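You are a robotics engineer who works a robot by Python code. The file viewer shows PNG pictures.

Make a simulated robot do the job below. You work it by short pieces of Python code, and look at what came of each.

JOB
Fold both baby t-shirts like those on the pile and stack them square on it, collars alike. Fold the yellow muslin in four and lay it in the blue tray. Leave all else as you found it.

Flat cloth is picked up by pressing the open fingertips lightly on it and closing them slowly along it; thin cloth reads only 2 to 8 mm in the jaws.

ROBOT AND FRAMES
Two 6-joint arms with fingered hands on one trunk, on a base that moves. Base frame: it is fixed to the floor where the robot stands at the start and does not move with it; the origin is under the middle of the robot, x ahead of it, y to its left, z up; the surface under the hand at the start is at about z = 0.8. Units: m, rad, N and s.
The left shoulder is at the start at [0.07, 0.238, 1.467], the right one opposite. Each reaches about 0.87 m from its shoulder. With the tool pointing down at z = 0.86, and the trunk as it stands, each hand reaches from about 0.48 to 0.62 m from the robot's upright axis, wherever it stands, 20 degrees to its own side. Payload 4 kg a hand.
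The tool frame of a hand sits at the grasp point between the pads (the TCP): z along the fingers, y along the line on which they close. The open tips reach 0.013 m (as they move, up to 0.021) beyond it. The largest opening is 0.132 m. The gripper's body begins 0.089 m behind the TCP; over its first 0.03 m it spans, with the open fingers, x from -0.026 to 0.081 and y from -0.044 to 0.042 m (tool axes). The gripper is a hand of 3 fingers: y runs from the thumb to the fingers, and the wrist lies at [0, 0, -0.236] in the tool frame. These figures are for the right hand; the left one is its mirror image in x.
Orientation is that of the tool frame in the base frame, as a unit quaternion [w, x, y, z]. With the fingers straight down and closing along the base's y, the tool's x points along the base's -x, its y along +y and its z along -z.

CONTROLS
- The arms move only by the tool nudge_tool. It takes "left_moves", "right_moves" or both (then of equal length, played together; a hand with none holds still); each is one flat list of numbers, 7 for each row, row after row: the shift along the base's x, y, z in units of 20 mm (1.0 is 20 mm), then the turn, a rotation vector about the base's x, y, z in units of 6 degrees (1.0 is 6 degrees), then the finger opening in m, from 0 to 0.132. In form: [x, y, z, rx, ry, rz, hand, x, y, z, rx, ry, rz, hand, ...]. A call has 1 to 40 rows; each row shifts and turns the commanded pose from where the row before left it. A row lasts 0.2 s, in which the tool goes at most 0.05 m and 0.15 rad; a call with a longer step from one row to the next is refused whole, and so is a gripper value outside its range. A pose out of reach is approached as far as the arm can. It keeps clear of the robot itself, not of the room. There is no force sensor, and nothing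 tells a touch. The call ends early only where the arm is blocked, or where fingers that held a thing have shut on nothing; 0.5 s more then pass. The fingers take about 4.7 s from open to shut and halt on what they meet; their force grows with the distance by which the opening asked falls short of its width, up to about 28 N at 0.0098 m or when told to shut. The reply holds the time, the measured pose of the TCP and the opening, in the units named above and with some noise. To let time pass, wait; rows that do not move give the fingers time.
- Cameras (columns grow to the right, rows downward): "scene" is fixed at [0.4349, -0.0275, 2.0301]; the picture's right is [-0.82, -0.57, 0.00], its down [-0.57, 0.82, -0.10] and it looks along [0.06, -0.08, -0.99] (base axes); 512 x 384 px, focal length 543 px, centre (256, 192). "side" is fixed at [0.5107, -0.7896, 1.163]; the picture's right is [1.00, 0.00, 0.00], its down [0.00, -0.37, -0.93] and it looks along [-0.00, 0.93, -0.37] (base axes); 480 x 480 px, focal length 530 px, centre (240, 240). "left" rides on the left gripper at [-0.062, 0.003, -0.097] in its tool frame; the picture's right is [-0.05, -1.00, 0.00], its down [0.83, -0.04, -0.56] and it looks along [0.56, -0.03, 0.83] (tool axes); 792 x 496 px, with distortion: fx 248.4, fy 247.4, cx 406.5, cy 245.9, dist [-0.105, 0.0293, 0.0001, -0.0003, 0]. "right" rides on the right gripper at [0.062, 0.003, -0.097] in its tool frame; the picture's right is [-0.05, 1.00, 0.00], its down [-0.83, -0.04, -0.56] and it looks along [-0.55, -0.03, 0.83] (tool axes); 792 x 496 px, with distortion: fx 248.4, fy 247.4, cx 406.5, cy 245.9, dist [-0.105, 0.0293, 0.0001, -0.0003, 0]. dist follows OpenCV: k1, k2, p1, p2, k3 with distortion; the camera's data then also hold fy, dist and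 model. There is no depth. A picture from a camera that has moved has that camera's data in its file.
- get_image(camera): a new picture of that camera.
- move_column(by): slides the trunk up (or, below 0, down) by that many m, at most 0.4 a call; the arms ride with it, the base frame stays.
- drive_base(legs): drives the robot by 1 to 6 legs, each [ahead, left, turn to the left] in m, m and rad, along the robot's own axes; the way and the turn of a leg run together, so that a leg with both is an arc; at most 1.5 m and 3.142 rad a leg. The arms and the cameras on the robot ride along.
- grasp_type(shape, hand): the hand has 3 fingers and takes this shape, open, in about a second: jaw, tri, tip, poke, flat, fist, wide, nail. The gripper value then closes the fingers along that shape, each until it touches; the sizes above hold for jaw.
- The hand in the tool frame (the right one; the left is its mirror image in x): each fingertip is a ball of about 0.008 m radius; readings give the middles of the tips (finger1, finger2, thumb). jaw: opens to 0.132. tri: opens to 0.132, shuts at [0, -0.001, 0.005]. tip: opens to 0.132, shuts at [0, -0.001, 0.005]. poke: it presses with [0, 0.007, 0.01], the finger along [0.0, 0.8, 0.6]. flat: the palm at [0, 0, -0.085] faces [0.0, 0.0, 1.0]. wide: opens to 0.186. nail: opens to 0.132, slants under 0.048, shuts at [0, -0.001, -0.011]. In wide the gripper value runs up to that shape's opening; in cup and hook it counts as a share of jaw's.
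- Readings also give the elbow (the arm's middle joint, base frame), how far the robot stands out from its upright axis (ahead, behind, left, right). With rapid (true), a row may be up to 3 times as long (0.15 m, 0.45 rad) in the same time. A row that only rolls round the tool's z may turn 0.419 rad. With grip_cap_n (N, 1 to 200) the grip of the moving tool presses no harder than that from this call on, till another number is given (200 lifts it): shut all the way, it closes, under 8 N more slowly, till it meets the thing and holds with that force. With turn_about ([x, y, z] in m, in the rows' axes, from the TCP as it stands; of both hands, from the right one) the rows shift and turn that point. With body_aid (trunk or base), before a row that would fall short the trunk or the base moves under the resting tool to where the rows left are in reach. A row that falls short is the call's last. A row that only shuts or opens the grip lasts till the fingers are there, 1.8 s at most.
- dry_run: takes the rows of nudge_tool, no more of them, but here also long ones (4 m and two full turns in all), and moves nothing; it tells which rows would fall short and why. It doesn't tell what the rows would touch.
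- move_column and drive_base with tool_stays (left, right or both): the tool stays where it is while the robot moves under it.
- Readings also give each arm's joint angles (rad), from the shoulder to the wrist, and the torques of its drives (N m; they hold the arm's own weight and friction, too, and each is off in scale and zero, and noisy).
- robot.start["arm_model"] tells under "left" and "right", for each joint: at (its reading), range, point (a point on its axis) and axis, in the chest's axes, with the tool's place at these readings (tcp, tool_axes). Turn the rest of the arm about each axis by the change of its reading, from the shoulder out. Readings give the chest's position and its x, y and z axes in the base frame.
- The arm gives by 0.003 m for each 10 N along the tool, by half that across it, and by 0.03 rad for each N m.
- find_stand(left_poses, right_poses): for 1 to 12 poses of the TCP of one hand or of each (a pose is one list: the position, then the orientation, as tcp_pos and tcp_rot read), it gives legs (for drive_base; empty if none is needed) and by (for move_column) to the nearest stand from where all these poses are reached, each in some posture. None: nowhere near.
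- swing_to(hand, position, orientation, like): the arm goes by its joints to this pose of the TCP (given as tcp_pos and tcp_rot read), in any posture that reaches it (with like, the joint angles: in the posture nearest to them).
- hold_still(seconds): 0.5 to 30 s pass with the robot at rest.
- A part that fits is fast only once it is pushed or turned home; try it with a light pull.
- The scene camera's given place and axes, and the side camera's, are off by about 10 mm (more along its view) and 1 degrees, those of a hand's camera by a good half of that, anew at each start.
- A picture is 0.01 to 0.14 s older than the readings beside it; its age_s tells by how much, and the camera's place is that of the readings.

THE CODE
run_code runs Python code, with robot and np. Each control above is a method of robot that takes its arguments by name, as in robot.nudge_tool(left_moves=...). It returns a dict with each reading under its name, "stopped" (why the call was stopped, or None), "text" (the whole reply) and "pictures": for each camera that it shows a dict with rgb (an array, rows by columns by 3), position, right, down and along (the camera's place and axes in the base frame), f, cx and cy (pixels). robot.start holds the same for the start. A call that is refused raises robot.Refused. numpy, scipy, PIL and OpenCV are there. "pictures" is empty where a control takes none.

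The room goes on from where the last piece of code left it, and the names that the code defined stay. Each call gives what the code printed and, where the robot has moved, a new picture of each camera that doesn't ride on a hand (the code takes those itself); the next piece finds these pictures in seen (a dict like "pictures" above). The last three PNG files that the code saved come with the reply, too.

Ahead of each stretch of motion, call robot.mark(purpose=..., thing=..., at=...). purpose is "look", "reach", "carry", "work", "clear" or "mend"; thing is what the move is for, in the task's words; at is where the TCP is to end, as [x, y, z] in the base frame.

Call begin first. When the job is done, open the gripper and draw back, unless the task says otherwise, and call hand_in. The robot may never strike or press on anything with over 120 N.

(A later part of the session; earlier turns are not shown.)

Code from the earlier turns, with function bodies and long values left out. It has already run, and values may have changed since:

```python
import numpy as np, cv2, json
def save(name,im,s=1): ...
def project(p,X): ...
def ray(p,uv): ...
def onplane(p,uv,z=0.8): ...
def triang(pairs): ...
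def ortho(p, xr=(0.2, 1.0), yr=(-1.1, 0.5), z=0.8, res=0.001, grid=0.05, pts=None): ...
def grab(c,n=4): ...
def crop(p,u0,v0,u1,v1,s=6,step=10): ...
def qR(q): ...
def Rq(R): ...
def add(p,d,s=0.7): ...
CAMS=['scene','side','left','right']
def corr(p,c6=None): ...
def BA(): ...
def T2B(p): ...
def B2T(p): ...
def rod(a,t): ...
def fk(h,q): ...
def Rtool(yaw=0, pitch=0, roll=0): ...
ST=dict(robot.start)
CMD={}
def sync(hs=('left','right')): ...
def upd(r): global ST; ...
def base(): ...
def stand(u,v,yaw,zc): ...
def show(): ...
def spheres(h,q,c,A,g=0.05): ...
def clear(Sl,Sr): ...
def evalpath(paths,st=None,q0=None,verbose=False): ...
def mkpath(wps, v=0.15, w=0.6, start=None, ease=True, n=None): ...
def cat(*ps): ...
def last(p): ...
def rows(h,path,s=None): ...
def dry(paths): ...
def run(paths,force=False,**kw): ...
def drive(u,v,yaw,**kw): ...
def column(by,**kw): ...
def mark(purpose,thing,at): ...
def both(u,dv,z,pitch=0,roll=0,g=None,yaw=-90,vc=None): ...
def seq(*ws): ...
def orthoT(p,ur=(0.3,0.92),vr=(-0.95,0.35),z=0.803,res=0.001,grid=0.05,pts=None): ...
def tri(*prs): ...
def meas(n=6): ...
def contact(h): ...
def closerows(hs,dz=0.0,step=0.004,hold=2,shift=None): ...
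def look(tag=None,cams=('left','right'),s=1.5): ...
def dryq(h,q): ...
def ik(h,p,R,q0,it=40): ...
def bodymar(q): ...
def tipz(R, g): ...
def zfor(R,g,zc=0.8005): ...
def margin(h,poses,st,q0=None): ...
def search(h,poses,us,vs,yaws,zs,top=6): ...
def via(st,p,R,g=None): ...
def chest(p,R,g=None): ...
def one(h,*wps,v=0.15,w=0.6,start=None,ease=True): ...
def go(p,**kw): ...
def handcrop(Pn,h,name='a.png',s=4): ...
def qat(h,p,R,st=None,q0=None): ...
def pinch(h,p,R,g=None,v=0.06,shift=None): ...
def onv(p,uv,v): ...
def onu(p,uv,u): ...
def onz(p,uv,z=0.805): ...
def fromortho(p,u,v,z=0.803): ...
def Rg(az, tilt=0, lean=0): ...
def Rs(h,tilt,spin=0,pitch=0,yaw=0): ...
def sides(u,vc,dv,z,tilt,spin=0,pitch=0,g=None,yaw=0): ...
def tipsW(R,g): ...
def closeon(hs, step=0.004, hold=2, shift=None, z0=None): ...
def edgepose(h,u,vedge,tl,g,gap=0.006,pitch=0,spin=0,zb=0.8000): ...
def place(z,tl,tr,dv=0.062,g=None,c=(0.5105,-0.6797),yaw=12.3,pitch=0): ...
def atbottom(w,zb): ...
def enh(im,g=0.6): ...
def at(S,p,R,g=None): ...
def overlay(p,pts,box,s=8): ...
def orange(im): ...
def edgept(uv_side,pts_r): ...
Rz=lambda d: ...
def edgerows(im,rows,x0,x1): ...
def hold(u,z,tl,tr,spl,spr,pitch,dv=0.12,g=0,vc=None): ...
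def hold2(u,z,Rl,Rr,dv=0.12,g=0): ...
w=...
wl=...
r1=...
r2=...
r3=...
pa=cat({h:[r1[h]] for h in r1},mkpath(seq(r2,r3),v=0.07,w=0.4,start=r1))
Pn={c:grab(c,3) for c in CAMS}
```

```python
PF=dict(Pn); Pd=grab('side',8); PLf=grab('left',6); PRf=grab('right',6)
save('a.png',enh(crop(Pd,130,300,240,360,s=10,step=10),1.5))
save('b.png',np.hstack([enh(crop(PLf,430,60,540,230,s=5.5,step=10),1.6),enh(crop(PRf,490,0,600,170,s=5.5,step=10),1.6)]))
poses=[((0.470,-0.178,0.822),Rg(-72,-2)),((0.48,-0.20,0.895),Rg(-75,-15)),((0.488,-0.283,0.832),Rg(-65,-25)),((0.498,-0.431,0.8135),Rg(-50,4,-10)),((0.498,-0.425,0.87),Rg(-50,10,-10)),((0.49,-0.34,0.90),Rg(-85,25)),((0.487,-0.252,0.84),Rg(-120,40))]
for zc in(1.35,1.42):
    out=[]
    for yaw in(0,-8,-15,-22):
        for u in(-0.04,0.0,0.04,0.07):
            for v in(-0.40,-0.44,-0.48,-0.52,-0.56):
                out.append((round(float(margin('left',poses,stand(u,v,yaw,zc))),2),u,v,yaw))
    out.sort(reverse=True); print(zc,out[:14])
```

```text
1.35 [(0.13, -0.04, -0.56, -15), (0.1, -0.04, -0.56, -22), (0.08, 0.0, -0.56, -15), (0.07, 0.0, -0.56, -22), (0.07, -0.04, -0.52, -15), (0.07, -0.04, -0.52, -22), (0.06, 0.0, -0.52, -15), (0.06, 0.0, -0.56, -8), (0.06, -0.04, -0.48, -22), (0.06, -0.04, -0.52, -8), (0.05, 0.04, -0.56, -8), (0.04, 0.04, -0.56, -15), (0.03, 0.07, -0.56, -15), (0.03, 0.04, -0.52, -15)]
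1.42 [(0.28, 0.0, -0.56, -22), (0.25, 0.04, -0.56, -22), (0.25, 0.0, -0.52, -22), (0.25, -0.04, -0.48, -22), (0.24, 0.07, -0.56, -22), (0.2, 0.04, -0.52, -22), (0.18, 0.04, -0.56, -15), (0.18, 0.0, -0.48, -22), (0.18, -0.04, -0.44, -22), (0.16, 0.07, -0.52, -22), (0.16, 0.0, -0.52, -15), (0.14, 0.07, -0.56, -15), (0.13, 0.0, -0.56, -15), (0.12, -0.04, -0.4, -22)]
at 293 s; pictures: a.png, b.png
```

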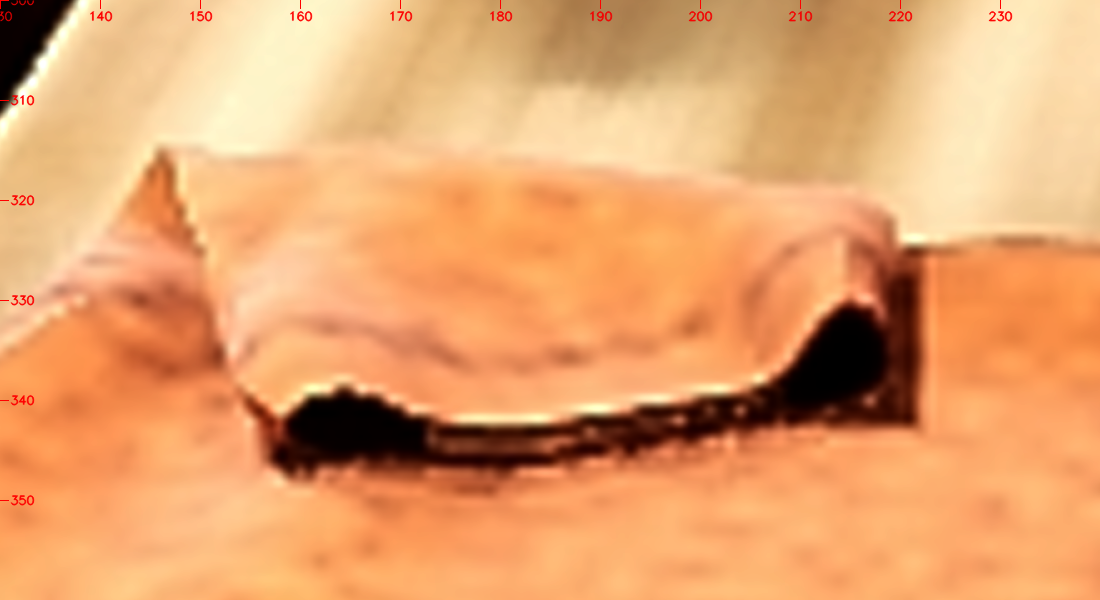

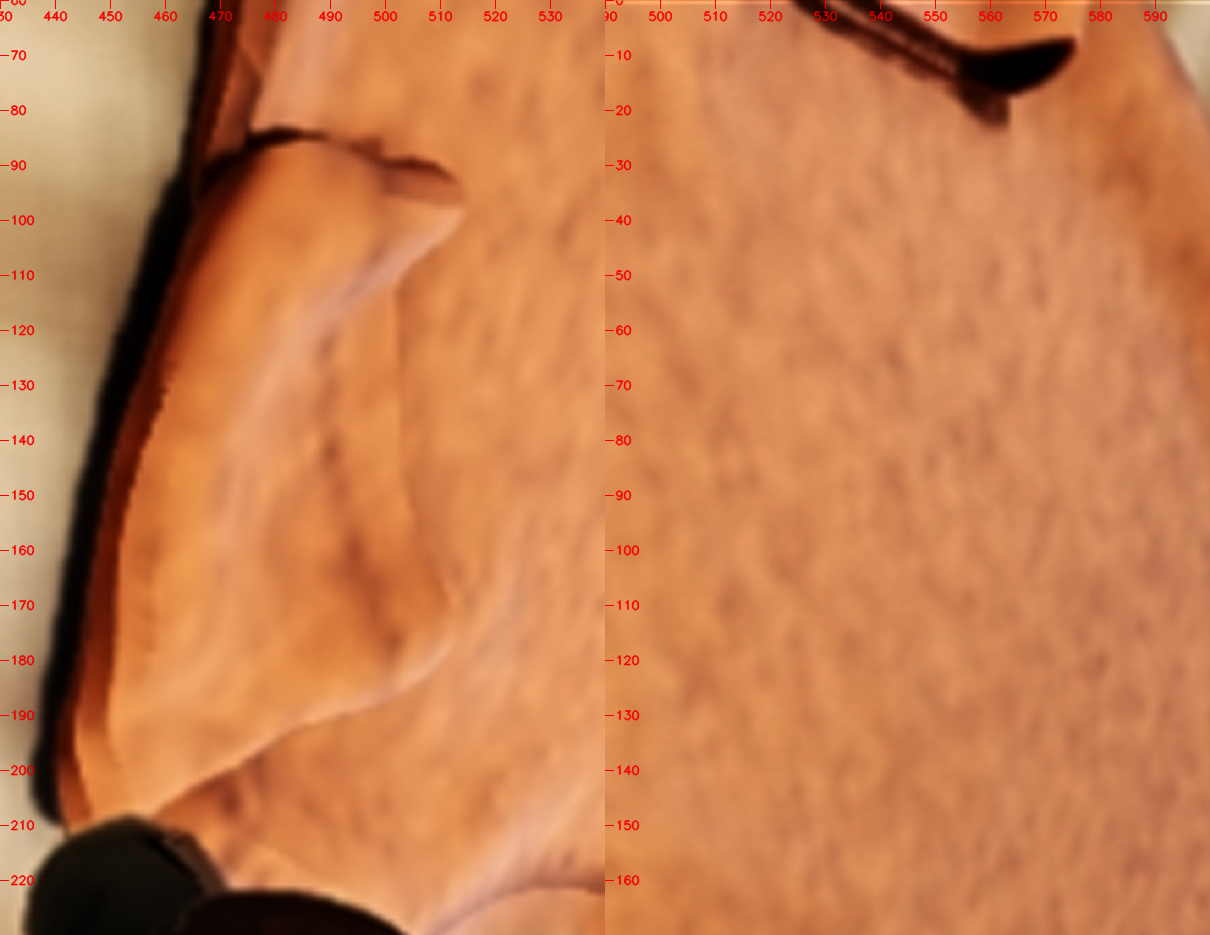

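```python
print('cuff',tri((Pd,(158,342)),(PLf,(511,178))),tri((Pd,(215,330)),(PLf,(514,98))),tri((Pd,(208,338)),(PLf,(502,112))))
S3=stand(-0.015,-0.44,-22,1.421); print(margin('left',poses,S3))
Lp=((0.455,-0.095,0.885),Rg(-72,22),0.02)
Rp=at(base(),(0.44,-0.18,0.92),Rtool(-90,8,12),0.026)
pa=mkpath({'left':[((0.44,-0.07,0.885),Rg(10,5,-22),0.022),Lp],'right':[((CMD['right'][0]+Rp[0])/2,Rtool(-105,12,20),0.026),Rp]},v=0.15,w=0.72)
print(len(pa['left']),evalpath(pa)); t=dry(pa); print(t)
q1=evalpath(pa)[1]
print(evalpath({'left':[(np.array(Lp[0]),Lp[1],0.02)],'right':[at(S3,(0.44,-0.18,0.92),Rtool(-90,8,12),0.026)]},S3,q1))
if t.startswith('every'):
    mark('reach','orange baby t-shirt (left cuff)',(0.47,-0.178,0.822))
    run(pa); r=drive(-0.015,-0.44,-22,tool_stays='left'); print(r['stopped']); show()
```

```text
cuff (array([ 0.4369, -0.2013,  0.8175]), array([0.0003, 0.0003])) (array([ 0.499 , -0.1724,  0.8212]), array([0.0009, 0.0009])) (array([ 0.4899, -0.1747,  0.8107]), array([0.0017, 0.0017]))
0.13774257539947404
22 ({'err': np.float64(0.0002), 'marL': np.float64(0.06), 'marR': np.float64(0.02), 'dq': np.float64(0.14), 'arms': np.float64(0.247), 'wall': np.float64(0.207), 'table': np.float64(0.117)}, {'left': array([ 0.07421243, -0.01901899,  0.        ,  1.58987554,  0.34585348,
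       -1.54516026, -1.25041798]), 'right': array([-0.00404083, -0.03100288,  0.        ,  1.81747047,  0.17802429,
       -1.67227735,  0.043371  ])})
every row is in reach
left fingertips at the last pose, as now bent (base frame): [[0.432, -0.171, 0.887], [0.456, -0.166, 0.888], [0.436, -0.129, 0.873]]
right fingertips at the last pose, as now bent (base frame): [[0.404, -0.462, 0.92], [0.402, -0.485, 0.915], [0.361, -0.468, 0.912]]
({'err': np.float64(0.0002), 'marL': np.float64(0.41), 'marR': np.float64(0.02), 'dq': np.float64(0.0), 'arms': np.float64(0.355), 'wall': np.float64(0.036), 'table': np.float64(0.133)}, {'left': array([-0.73705567,  1.2314257 ,  0.        ,  1.58697604,  1.70863686,
       -0.64050524, -1.21985195]), 'right': array([-0.0104382 , -0.03140302,  0.        ,  1.82500741,  0.17760678,
       -1.67341162,  0.0432269 ])})
rows 22 {'err': np.float64(0.0002), 'marL': np.float64(0.06), 'marR': np.float64(0.02), 'dq': np.float64(0.14), 'arms': np.float64(0.247), 'wall': np.float64(0.207), 'table': np.float64(0.117)}
None
t 302.7 chest [-0.012 -0.438  1.421] yaw -21.7 travel [-0.867, 0.073] out [0.5, 0.26, 0.63, 0.29]
left [ 0.4529 -0.091   0.8849] err [0. 0. 0.] rot err 0.000 w 0.0199 tips [[-0.012, 0.0181, 0.0049], [0.012, 0.0177, 0.0049], [-0.0001, -0.0185, 0.0046]] 
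   q [-0.756, 1.25, 0.0, 1.597, 1.724, -0.621, -1.22] tau [1.91, 14.93, -0.48, 0.95, 0.1, 0.0, 0.13]
right [ 0.3324 -0.7706  0.9199] err [0. 0. 0.] rot err 0.000 w 0.025 tips [[0.0116, 0.0202, 0.005], [-0.0118, 0.021, 0.005], [-0.0002, -0.0219, 0.0043]] 
   q [-0.01, -0.023, 0.0, 1.829, 0.194, -1.672, 0.051] tau [7.24, -0.12, -0.17, 6.59, 0.32, 0.17, 0.07]
at 303 s; pictures: scene, side
```

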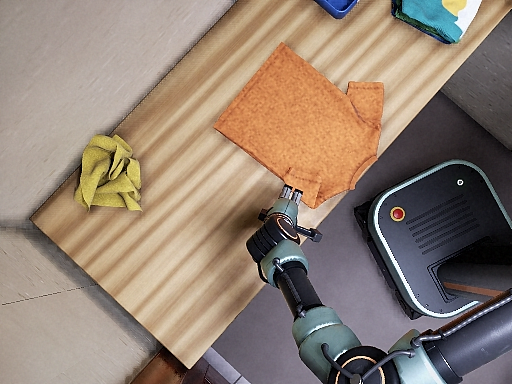

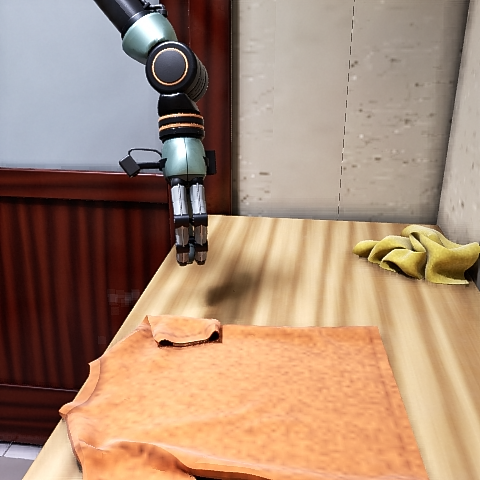

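```python
RA=Rg(-64,0); pA=np.array([0.4595,-0.1785,0.821])
pa=one('left',(pA+[0,0.008,0.035],Rg(-65,4),0.016),(pA,RA,0.016),v=0.1)
go(pa); show()
PLa=grab('left',3); Pd=grab('side',3)
save('a.png',enh(crop(PLa,300,120,520,330,s=4.4,step=20),1.2)); save('b.png',enh(crop(Pd,130,280,240,370,s=9,step=10),1.2))
```

```text
rows 8 {'err': np.float64(0.0001), 'marL': np.float64(0.46), 'marR': np.float64(1.0), 'dq': np.float64(0.26), 'arms': np.float64(0.355), 'wall': np.float64(0.038), 'table': np.float64(0.075)}
t 304.9 chest [-0.012 -0.439  1.421] yaw -21.7 travel [-0.867, 0.073] out [0.5, 0.26, 0.48, 0.29]
left [ 0.4589 -0.179   0.8212] err [-0.6 -0.5  0.2] rot err 0.005 w 0.0168 tips [[-0.0118, 0.0152, 0.0051], [0.0117, 0.0161, 0.0049], [0.0003, -0.0181, 0.0035]] 
   q [-0.229, 0.546, 0.0, 1.597, 0.541, -1.361, -0.728] tau [3.41, 12.07, -0.05, 3.88, -0.09, -0.03, 0.03]
right [ 0.3321 -0.771   0.9197] err [-0.4 -0.4 -0.2] rot err 0.000 w 0.025 tips [[0.0116, 0.0202, 0.005], [-0.0118, 0.021, 0.005], [-0.0002, -0.0219, 0.0043]] 
   q [-0.012, -0.023, 0.0, 1.829, 0.192, -1.672, 0.051] tau [7.23, -0.32, -0.3, 6.4, 0.19, 0.1, 0.05]
at 305 s; pictures: scene, side, a.png, b.png
```

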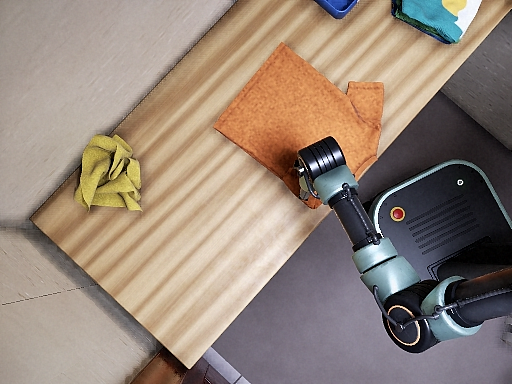

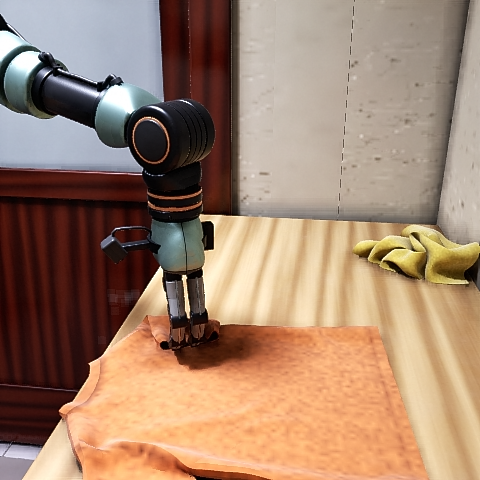

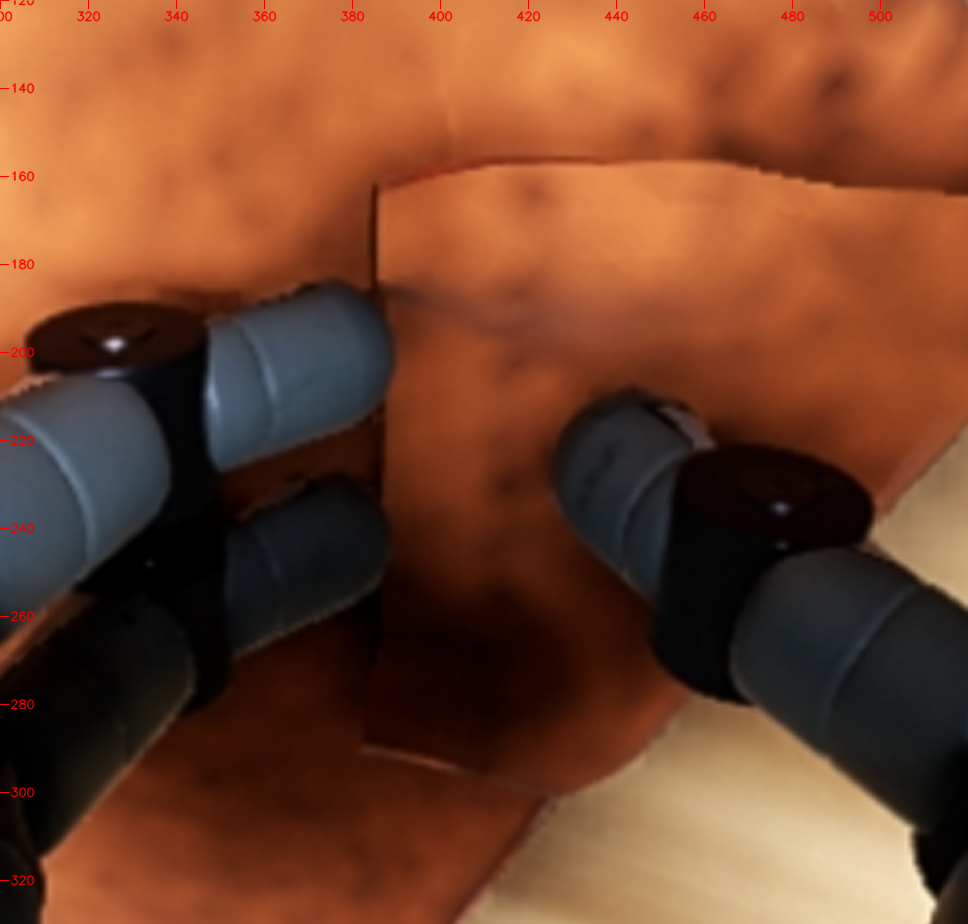

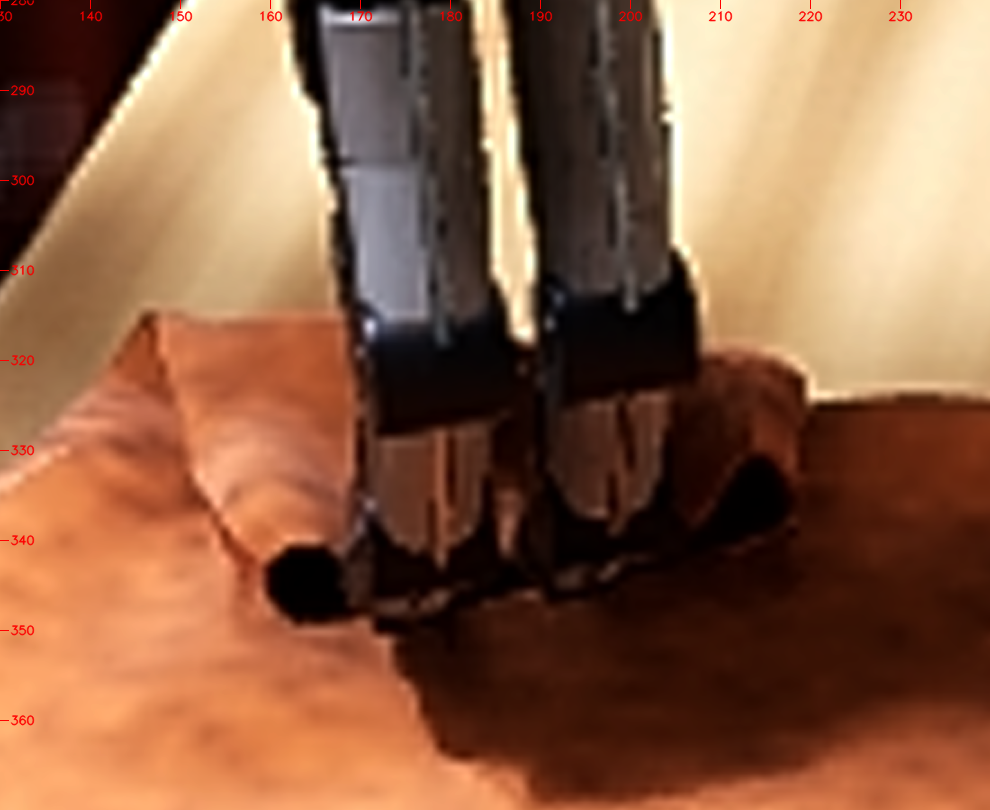

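```python
d=np.array([np.cos(np.radians(-64)),np.sin(np.radians(-64)),0])
go(closerows(['left'],dz=-0.0018,shift={'left':d*0.003})); print(ST['left_gripper_width'],ST['left_fingertips'])
mark('work','orange baby t-shirt (fold left side)',(0.486,-0.28,0.832))
go(one('left',((0.463,-0.178,0.855),Rg(-65,-8),0),v=0.08)); show()
PLa=grab('left',2); Pd=grab('side',2)
save('a.png',enh(crop(PLa,260,100,600,380,s=3,step=20),1.0)); save('b.png',enh(crop(Pd,110,250,280,380,s=6,step=10),1.0))
```

```text
rows 7 {'err': np.float64(0.0001), 'marL': np.float64(0.51), 'marR': np.float64(1.0), 'dq': np.float64(0.0), 'arms': np.float64(0.355), 'wall': np.float64(0.037), 'table': np.float64(0.073)}
0.0011 [[-0.0121, 0.002, 0.0025], [0.0116, 0.001, 0.0026], [0.0004, 0.0, -0.0008]]
rows 4 {'err': np.float64(0.0002), 'marL': np.float64(0.41), 'marR': np.float64(1.0), 'dq': np.float64(0.08), 'arms': np.float64(0.355), 'wall': np.float64(0.037), 'table': np.float64(0.079)}
t 308.4 chest [-0.012 -0.439  1.421] yaw -21.7 travel [-0.867, 0.073] out [0.5, 0.26, 0.46, 0.29]
left [ 0.4623 -0.1783  0.8555] err [-0.7 -0.3  0.5] rot err 0.004 w 0.0 tips [[-0.0123, 0.0016, 0.0033], [0.0125, -0.0005, 0.0015], [0.0002, 0.0015, -0.001]] 
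   q [-0.157, 0.511, 0.0, 1.663, 0.414, -1.6, -0.712] tau [5.36, 10.08, -0.21, 3.85, -0.16, -0.11, -0.03]
right [ 0.3323 -0.7712  0.9196] err [-0.1 -0.6 -0.3] rot err 0.000 w 0.025 tips [[0.0116, 0.0202, 0.005], [-0.0118, 0.021, 0.005], [-0.0002, -0.0219, 0.0043]] 
   q [-0.012, -0.023, 0.0, 1.829, 0.192, -1.672, 0.051] tau [7.27, -0.6, -0.3, 6.09, 0.24, 0.09, 0.05]
at 308 s; pictures: scene, side, a.png, b.png
```

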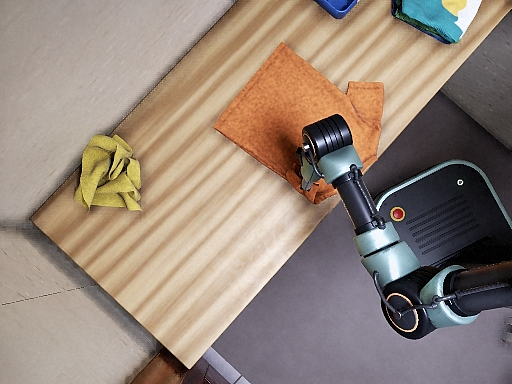

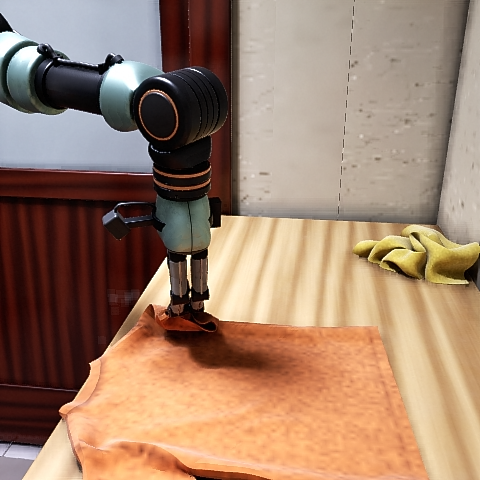

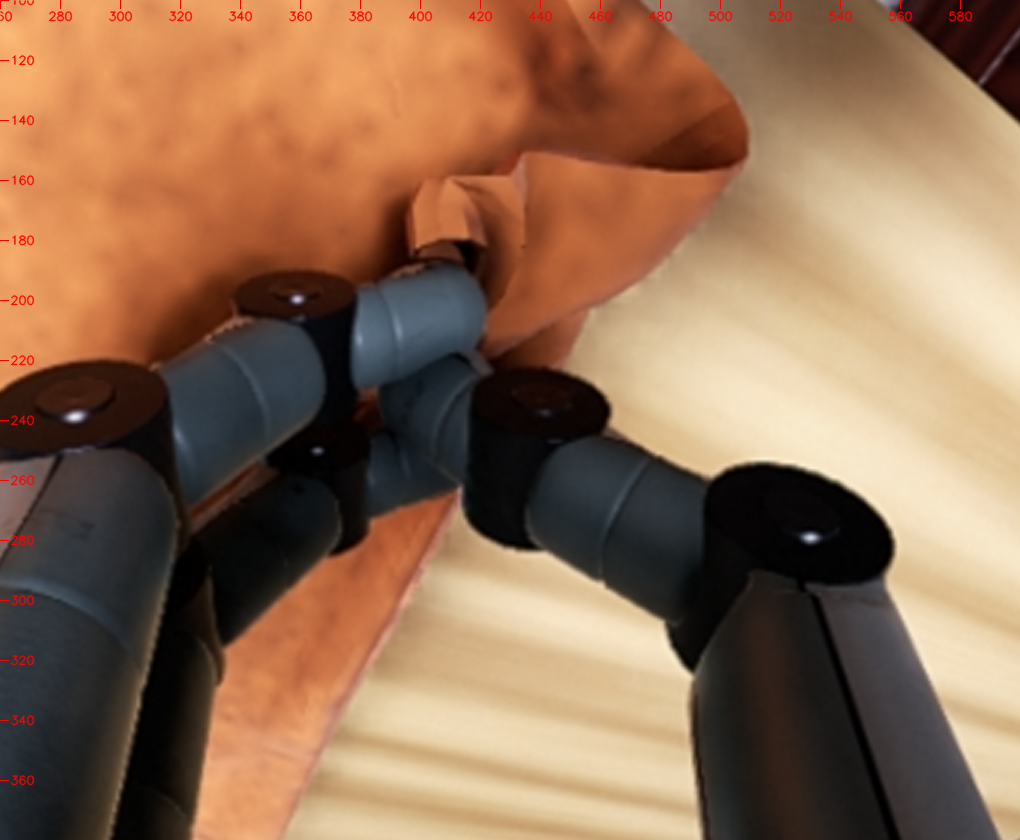

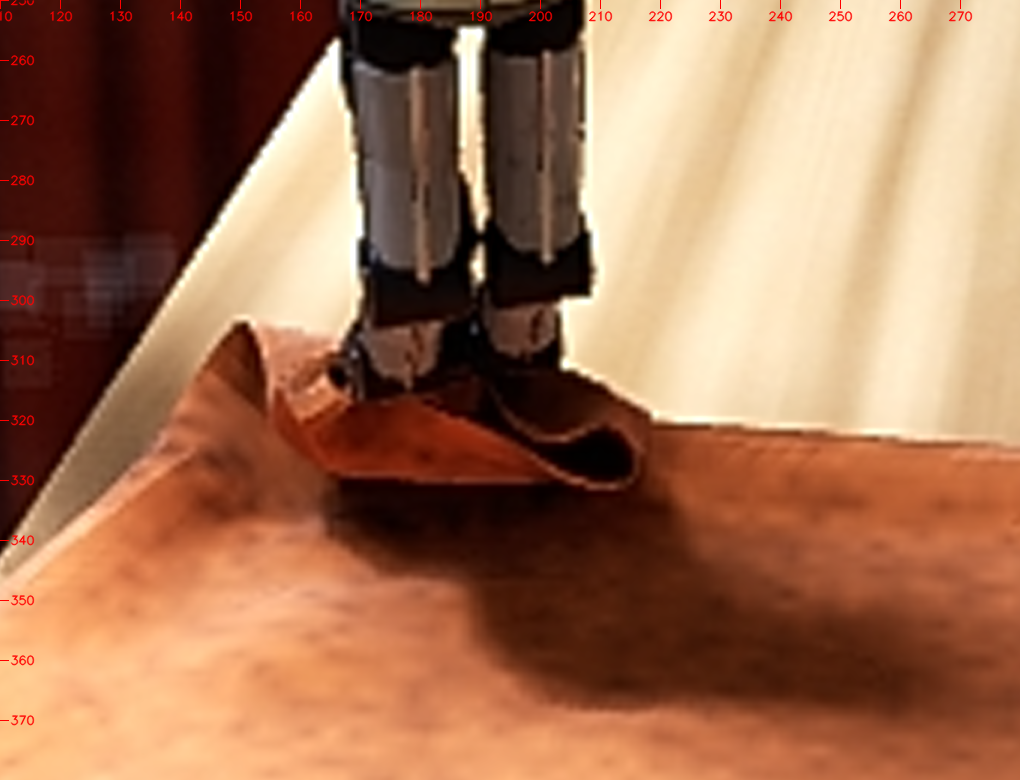

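```python
pa=one('left',((0.470,-0.192,0.888),Rg(-70,-15),0),((0.478,-0.228,0.885),Rg(-68,-24),0),((0.484,-0.272,0.848),Rg(-64,-32),0),v=0.08,w=0.5)
go(pa); show()
Pn={c:grab(c,3) for c in CAMS}
save('a.png',Pn['left']['rgb'],1.7); save('b.png',orthoT(Pn['scene'],(0.33,0.8),(-0.55,0.0),0.81,0.0006,0.05)); save('c.png',Pn['side']['rgb'],2)
```

```text
rows 10 {'err': np.float64(0.0), 'marL': np.float64(0.09), 'marR': np.float64(1.0), 'dq': np.float64(0.14), 'arms': np.float64(0.306), 'wall': np.float64(0.037), 'table': np.float64(0.088)}
t 310.9 chest [-0.011 -0.44   1.421] yaw -21.7 travel [-0.867, 0.073] out [0.54, 0.26, 0.37, 0.29]
left [ 0.4833 -0.2734  0.8484] err [-0.7 -1.4  0.4] rot err 0.003 w 0.0002 tips [[-0.0116, 0.0048, 0.0051], [0.0124, 0.0058, 0.0043], [0.0, -0.0071, 0.0021]] 
   q [0.264, 0.033, 0.0, 1.182, -0.353, -1.848, -0.784] tau [9.44, 1.95, 0.15, 4.47, -0.31, -0.28, -0.01]
right [ 0.332  -0.7716  0.9196] err [-0.4 -1.1 -0.3] rot err 0.000 w 0.025 tips [[0.0116, 0.0202, 0.005], [-0.0118, 0.021, 0.005], [-0.0002, -0.0219, 0.0043]] 
   q [-0.014, -0.023, 0.0, 1.833, 0.192, -1.672, 0.051] tau [6.68, -0.11, -0.34, 6.05, 0.24, 0.12, 0.09]
at 311 s; pictures: scene, side, a.png, b.png, c.png
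```

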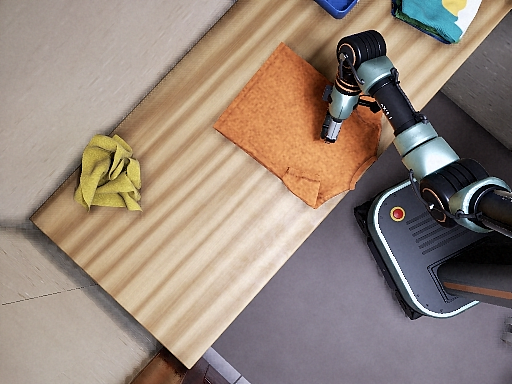

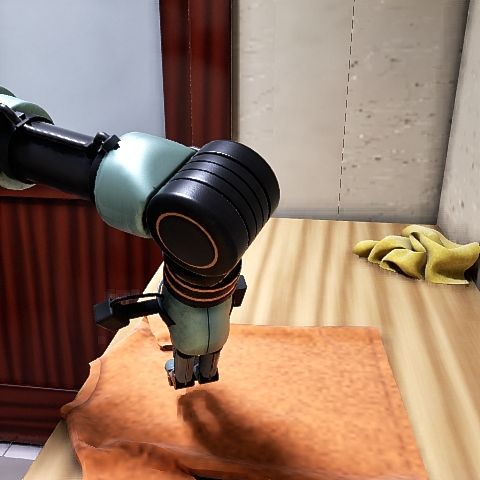

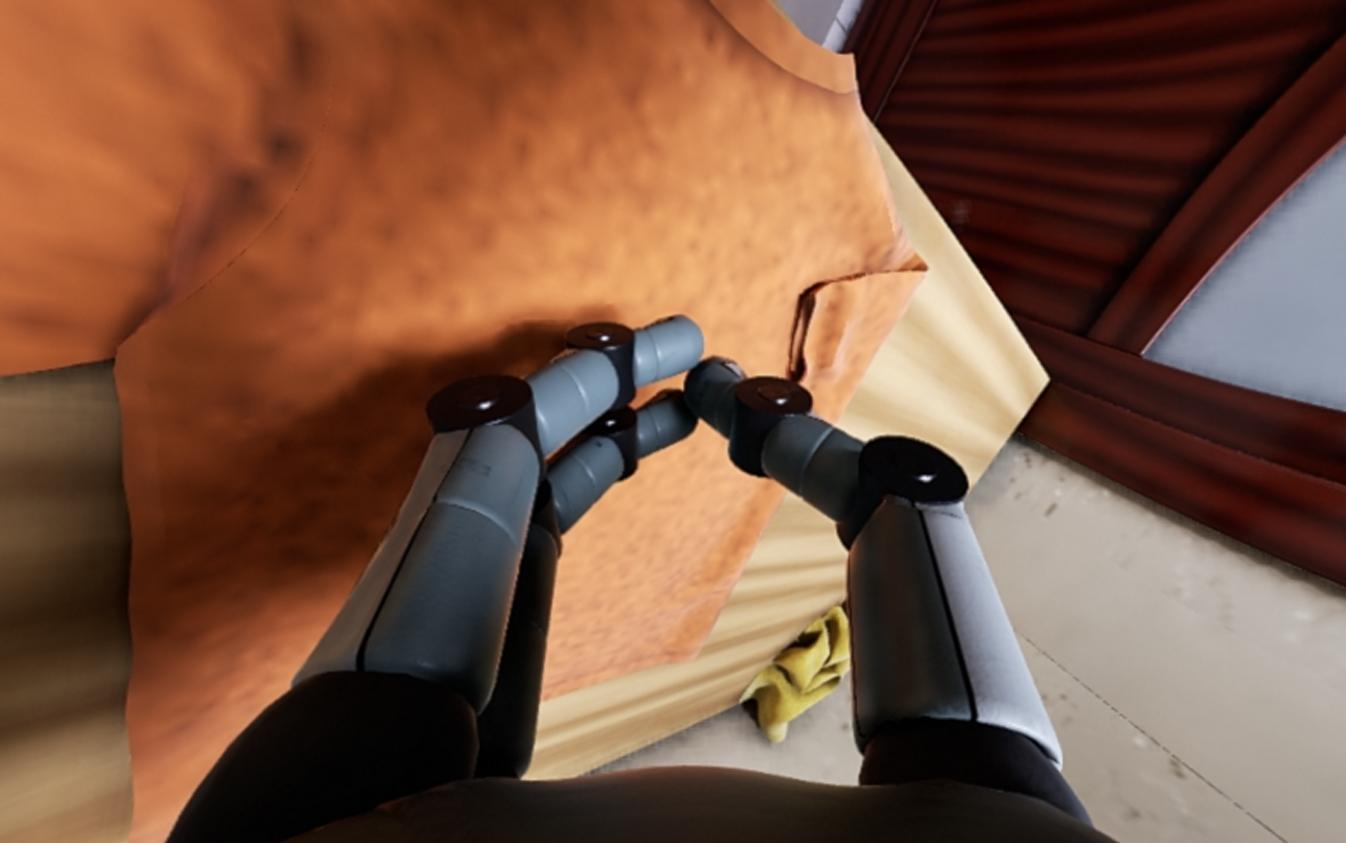

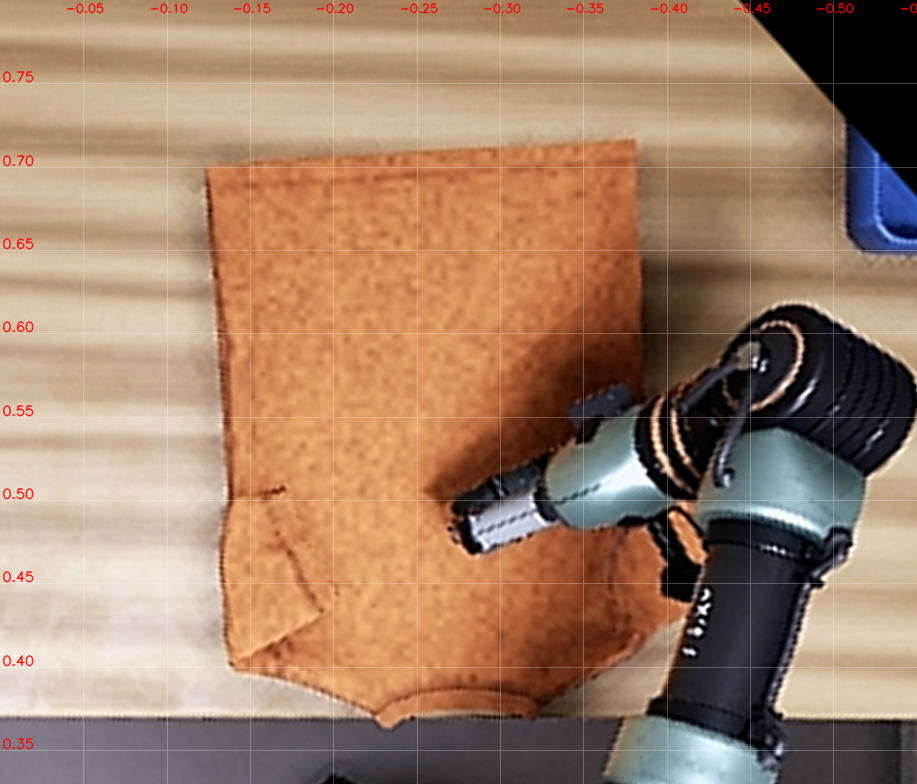

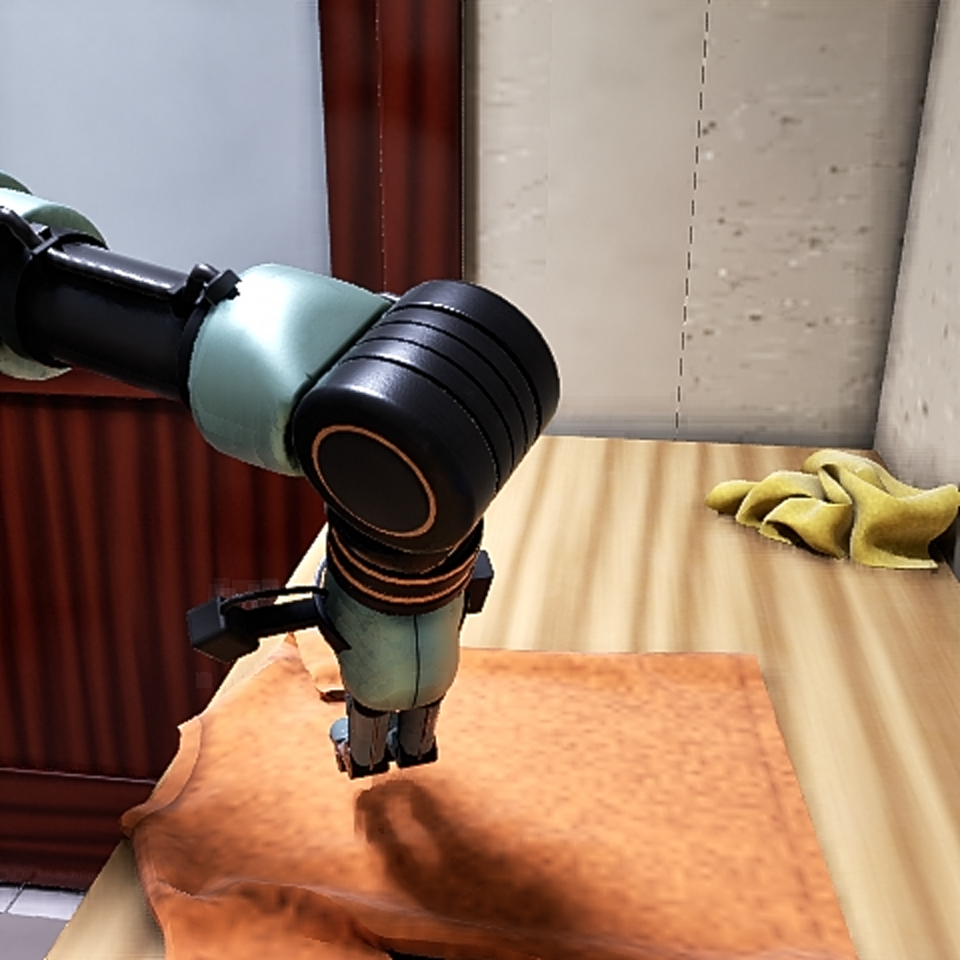

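```python
PLb=grab('left',8); Ps=grab('scene',10)
save('a.png',enh(crop(PLb,440,140,560,260,s=8,step=10),1.5)); save('b.png',enh(orthoT(Ps,(0.38,0.54),(-0.24,-0.10),0.812,0.0002,0.01),1.4))
```

```text
at 311 s; pictures: a.png, b.png
```

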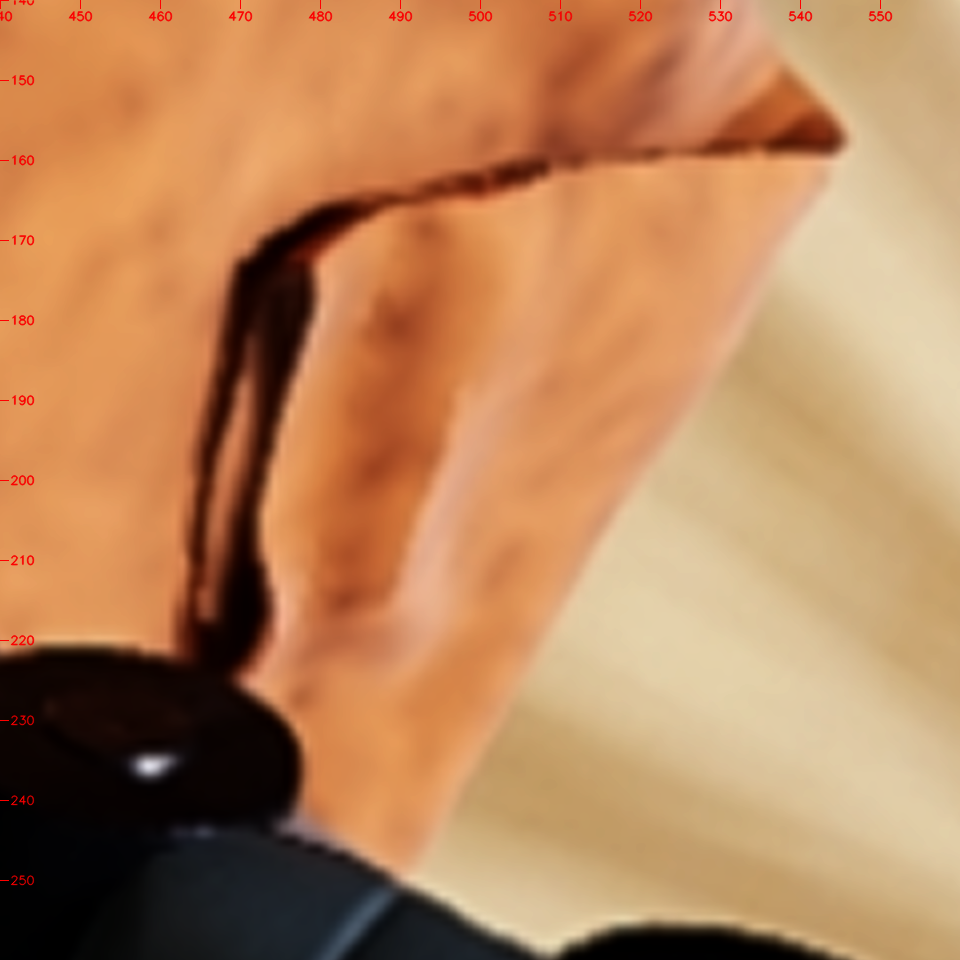

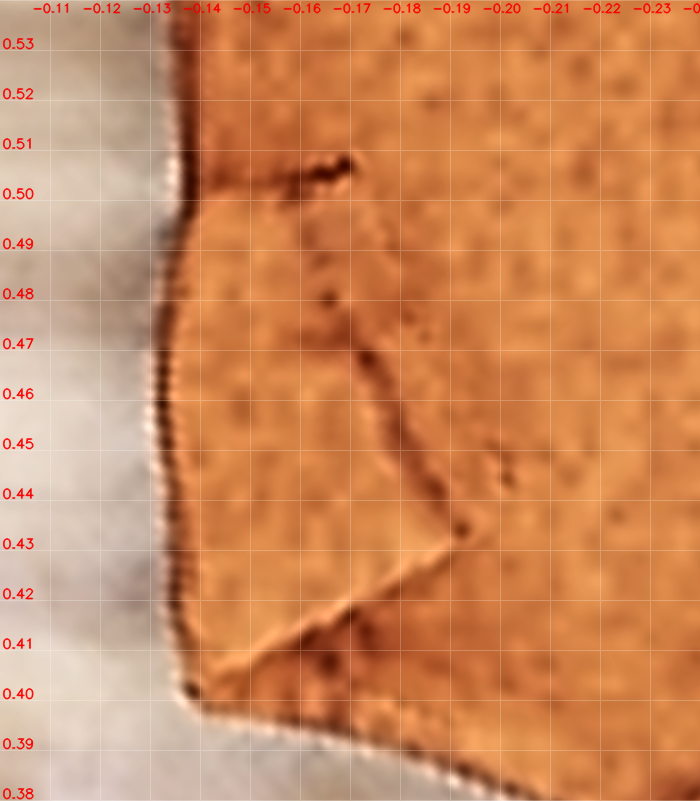

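```python
mark('mend','orange baby t-shirt (left cuff, slipped)',(0.468,-0.175,0.822))
RA=Rg(-64,-20); g=0.022; T=tipsW(RA,g); fc=np.array([0.4775,-0.1955,0.8132]); pA=fc-T[:2].mean(0); print(pA)
pa=one('left',((0.478,-0.222,0.845),Rg(-64,-24),g),(pA+d*0.006+[0,0,0.008],RA,g),(pA,RA,g),v=0.08)
go(pa)
PLa=grab('left',2); save('a.png',enh(crop(PLa,300,120,520,330,s=4.4,step=20),1.0))
L=[]
for i in range(1,7):
    gi=g*(1-i/6); L.append((fc-d*0.021*min(1,i/5)-tipsW(RA,gi)[:2].mean(0),RA,gi))
L+=[L[-1]]*2
go({'left':L}); show()
PLa=grab('left',2); save('b.png',enh(crop(PLa,300,120,520,330,s=4.4,step=20),1.0))
```

```text
[ 0.47042291 -0.18098982  0.82439685]
rows 8 {'err': np.float64(0.0002), 'marL': np.float64(0.17), 'marR': np.float64(1.0), 'dq': np.float64(0.07), 'arms': np.float64(0.314), 'wall': np.float64(0.037), 'table': np.float64(0.073)}
rows 8 {'err': np.float64(0.0), 'marL': np.float64(0.33), 'marR': np.float64(1.0), 'dq': np.float64(0.01), 'arms': np.float64(0.355), 'wall': np.float64(0.037), 'table': np.float64(0.069)}
t 315.0 chest [-0.012 -0.44   1.421] yaw -21.7 travel [-0.867, 0.073] out [0.5, 0.26, 0.46, 0.29]
left [ 0.4652 -0.172   0.8215] err [-0.6 -0.6  0.9] rot err 0.005 w 0.0 tips [[-0.0126, 0.0011, 0.002], [0.012, -0.0003, 0.0014], [-0.0002, 0.0006, -0.0005]] 
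   q [-0.005, 0.34, 0.0, 1.419, 0.098, -1.67, -0.787] tau [6.18, 8.19, -0.08, 3.91, -0.28, -0.2, 0.02]
right [ 0.3322 -0.7713  0.9196] err [-0.2 -0.7 -0.3] rot err 0.000 w 0.025 tips [[0.0116, 0.0202, 0.005], [-0.0118, 0.021, 0.005], [-0.0002, -0.0219, 0.0043]] 
   q [-0.012, -0.023, 0.0, 1.831, 0.192, -1.672, 0.051] tau [7.32, -0.56, -0.51, 6.37, 0.23, 0.08, 0.05]
at 315 s; pictures: scene, side, a.png, b.png
```

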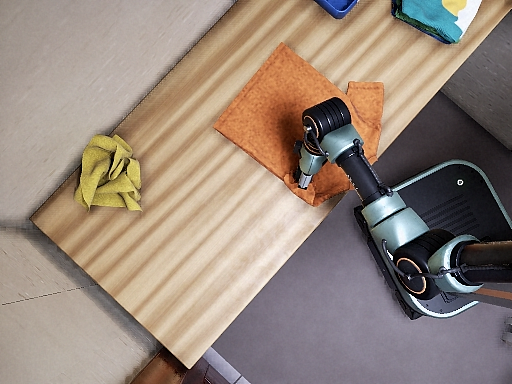

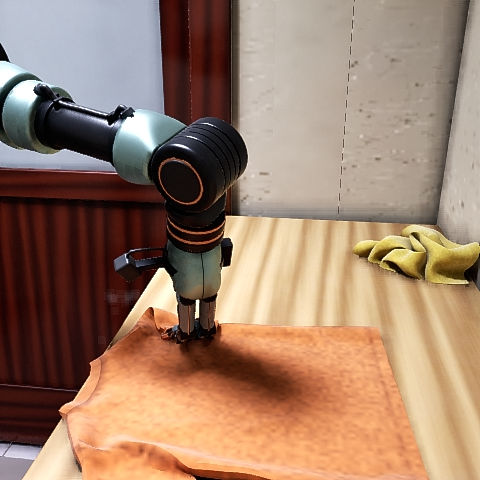

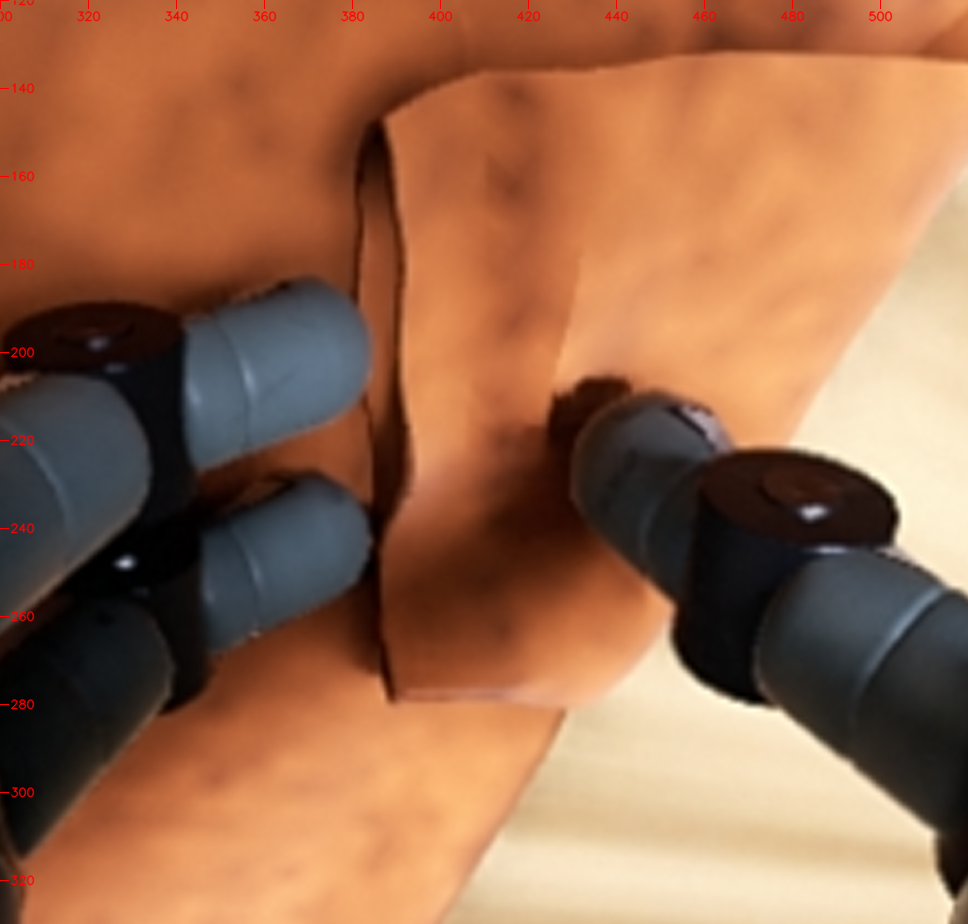

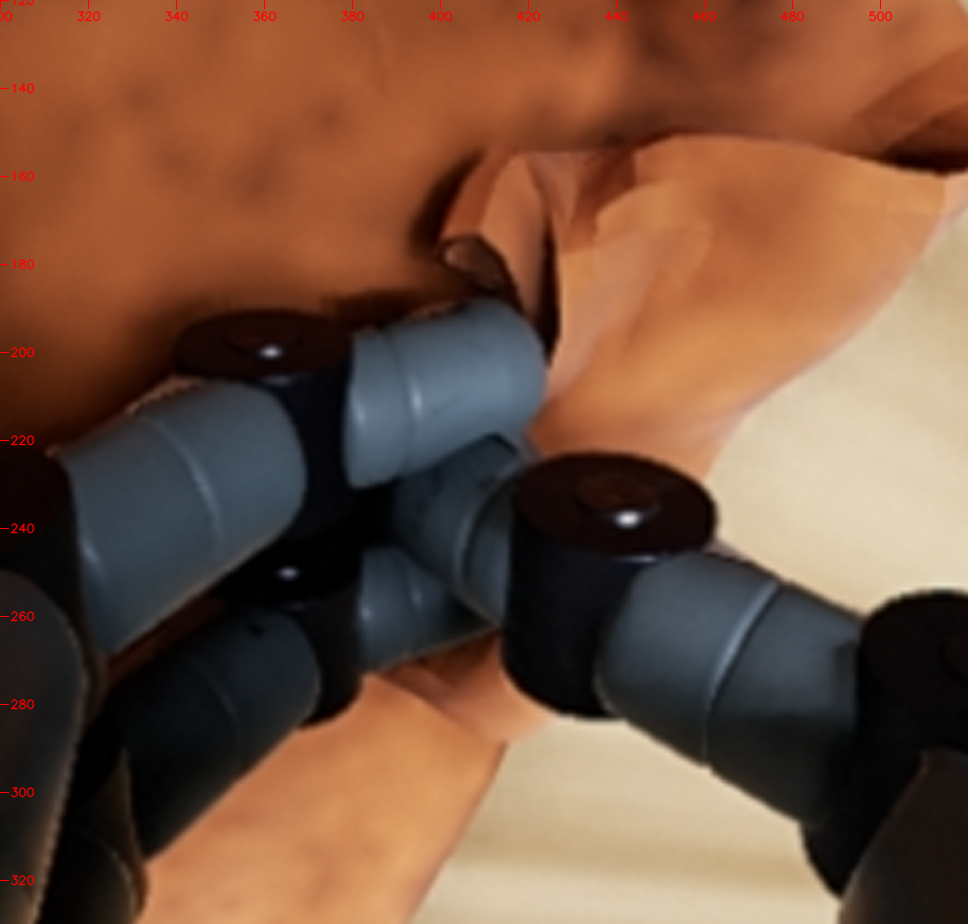

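```python
mark('mend','orange baby t-shirt (turn sleeve out)',(0.468,-0.09,0.83))
pa=one('left',((0.464,-0.160,0.848),Rg(-75,-8),0),((0.464,-0.130,0.853),Rg(-92,8),0),((0.468,-0.100,0.835),Rg(-110,24),0),v=0.07,w=0.6)
go(pa); print(ST['left_gripper_width'],ST['left_fingertips'])
PLa=grab('left',2); save('a.png',enh(crop(PLa,260,100,600,380,s=3,step=20),1.0))
Pd=grab('side',2); save('b.png',enh(crop(Pd,110,250,280,380,s=6,step=10),1.0))
```

```text
rows 11 {'err': np.float64(0.0001), 'marL': np.float64(0.35), 'marR': np.float64(1.0), 'dq': np.float64(0.21), 'arms': np.float64(0.355), 'wall': np.float64(0.037), 'table': np.float64(0.078)}
0.0 [[-0.0121, -0.0003, 0.0018], [0.011, -0.001, 0.0019], [-0.0002, 0.0022, -0.0007]]
at 318 s; pictures: scene, side, a.png, b.png
```

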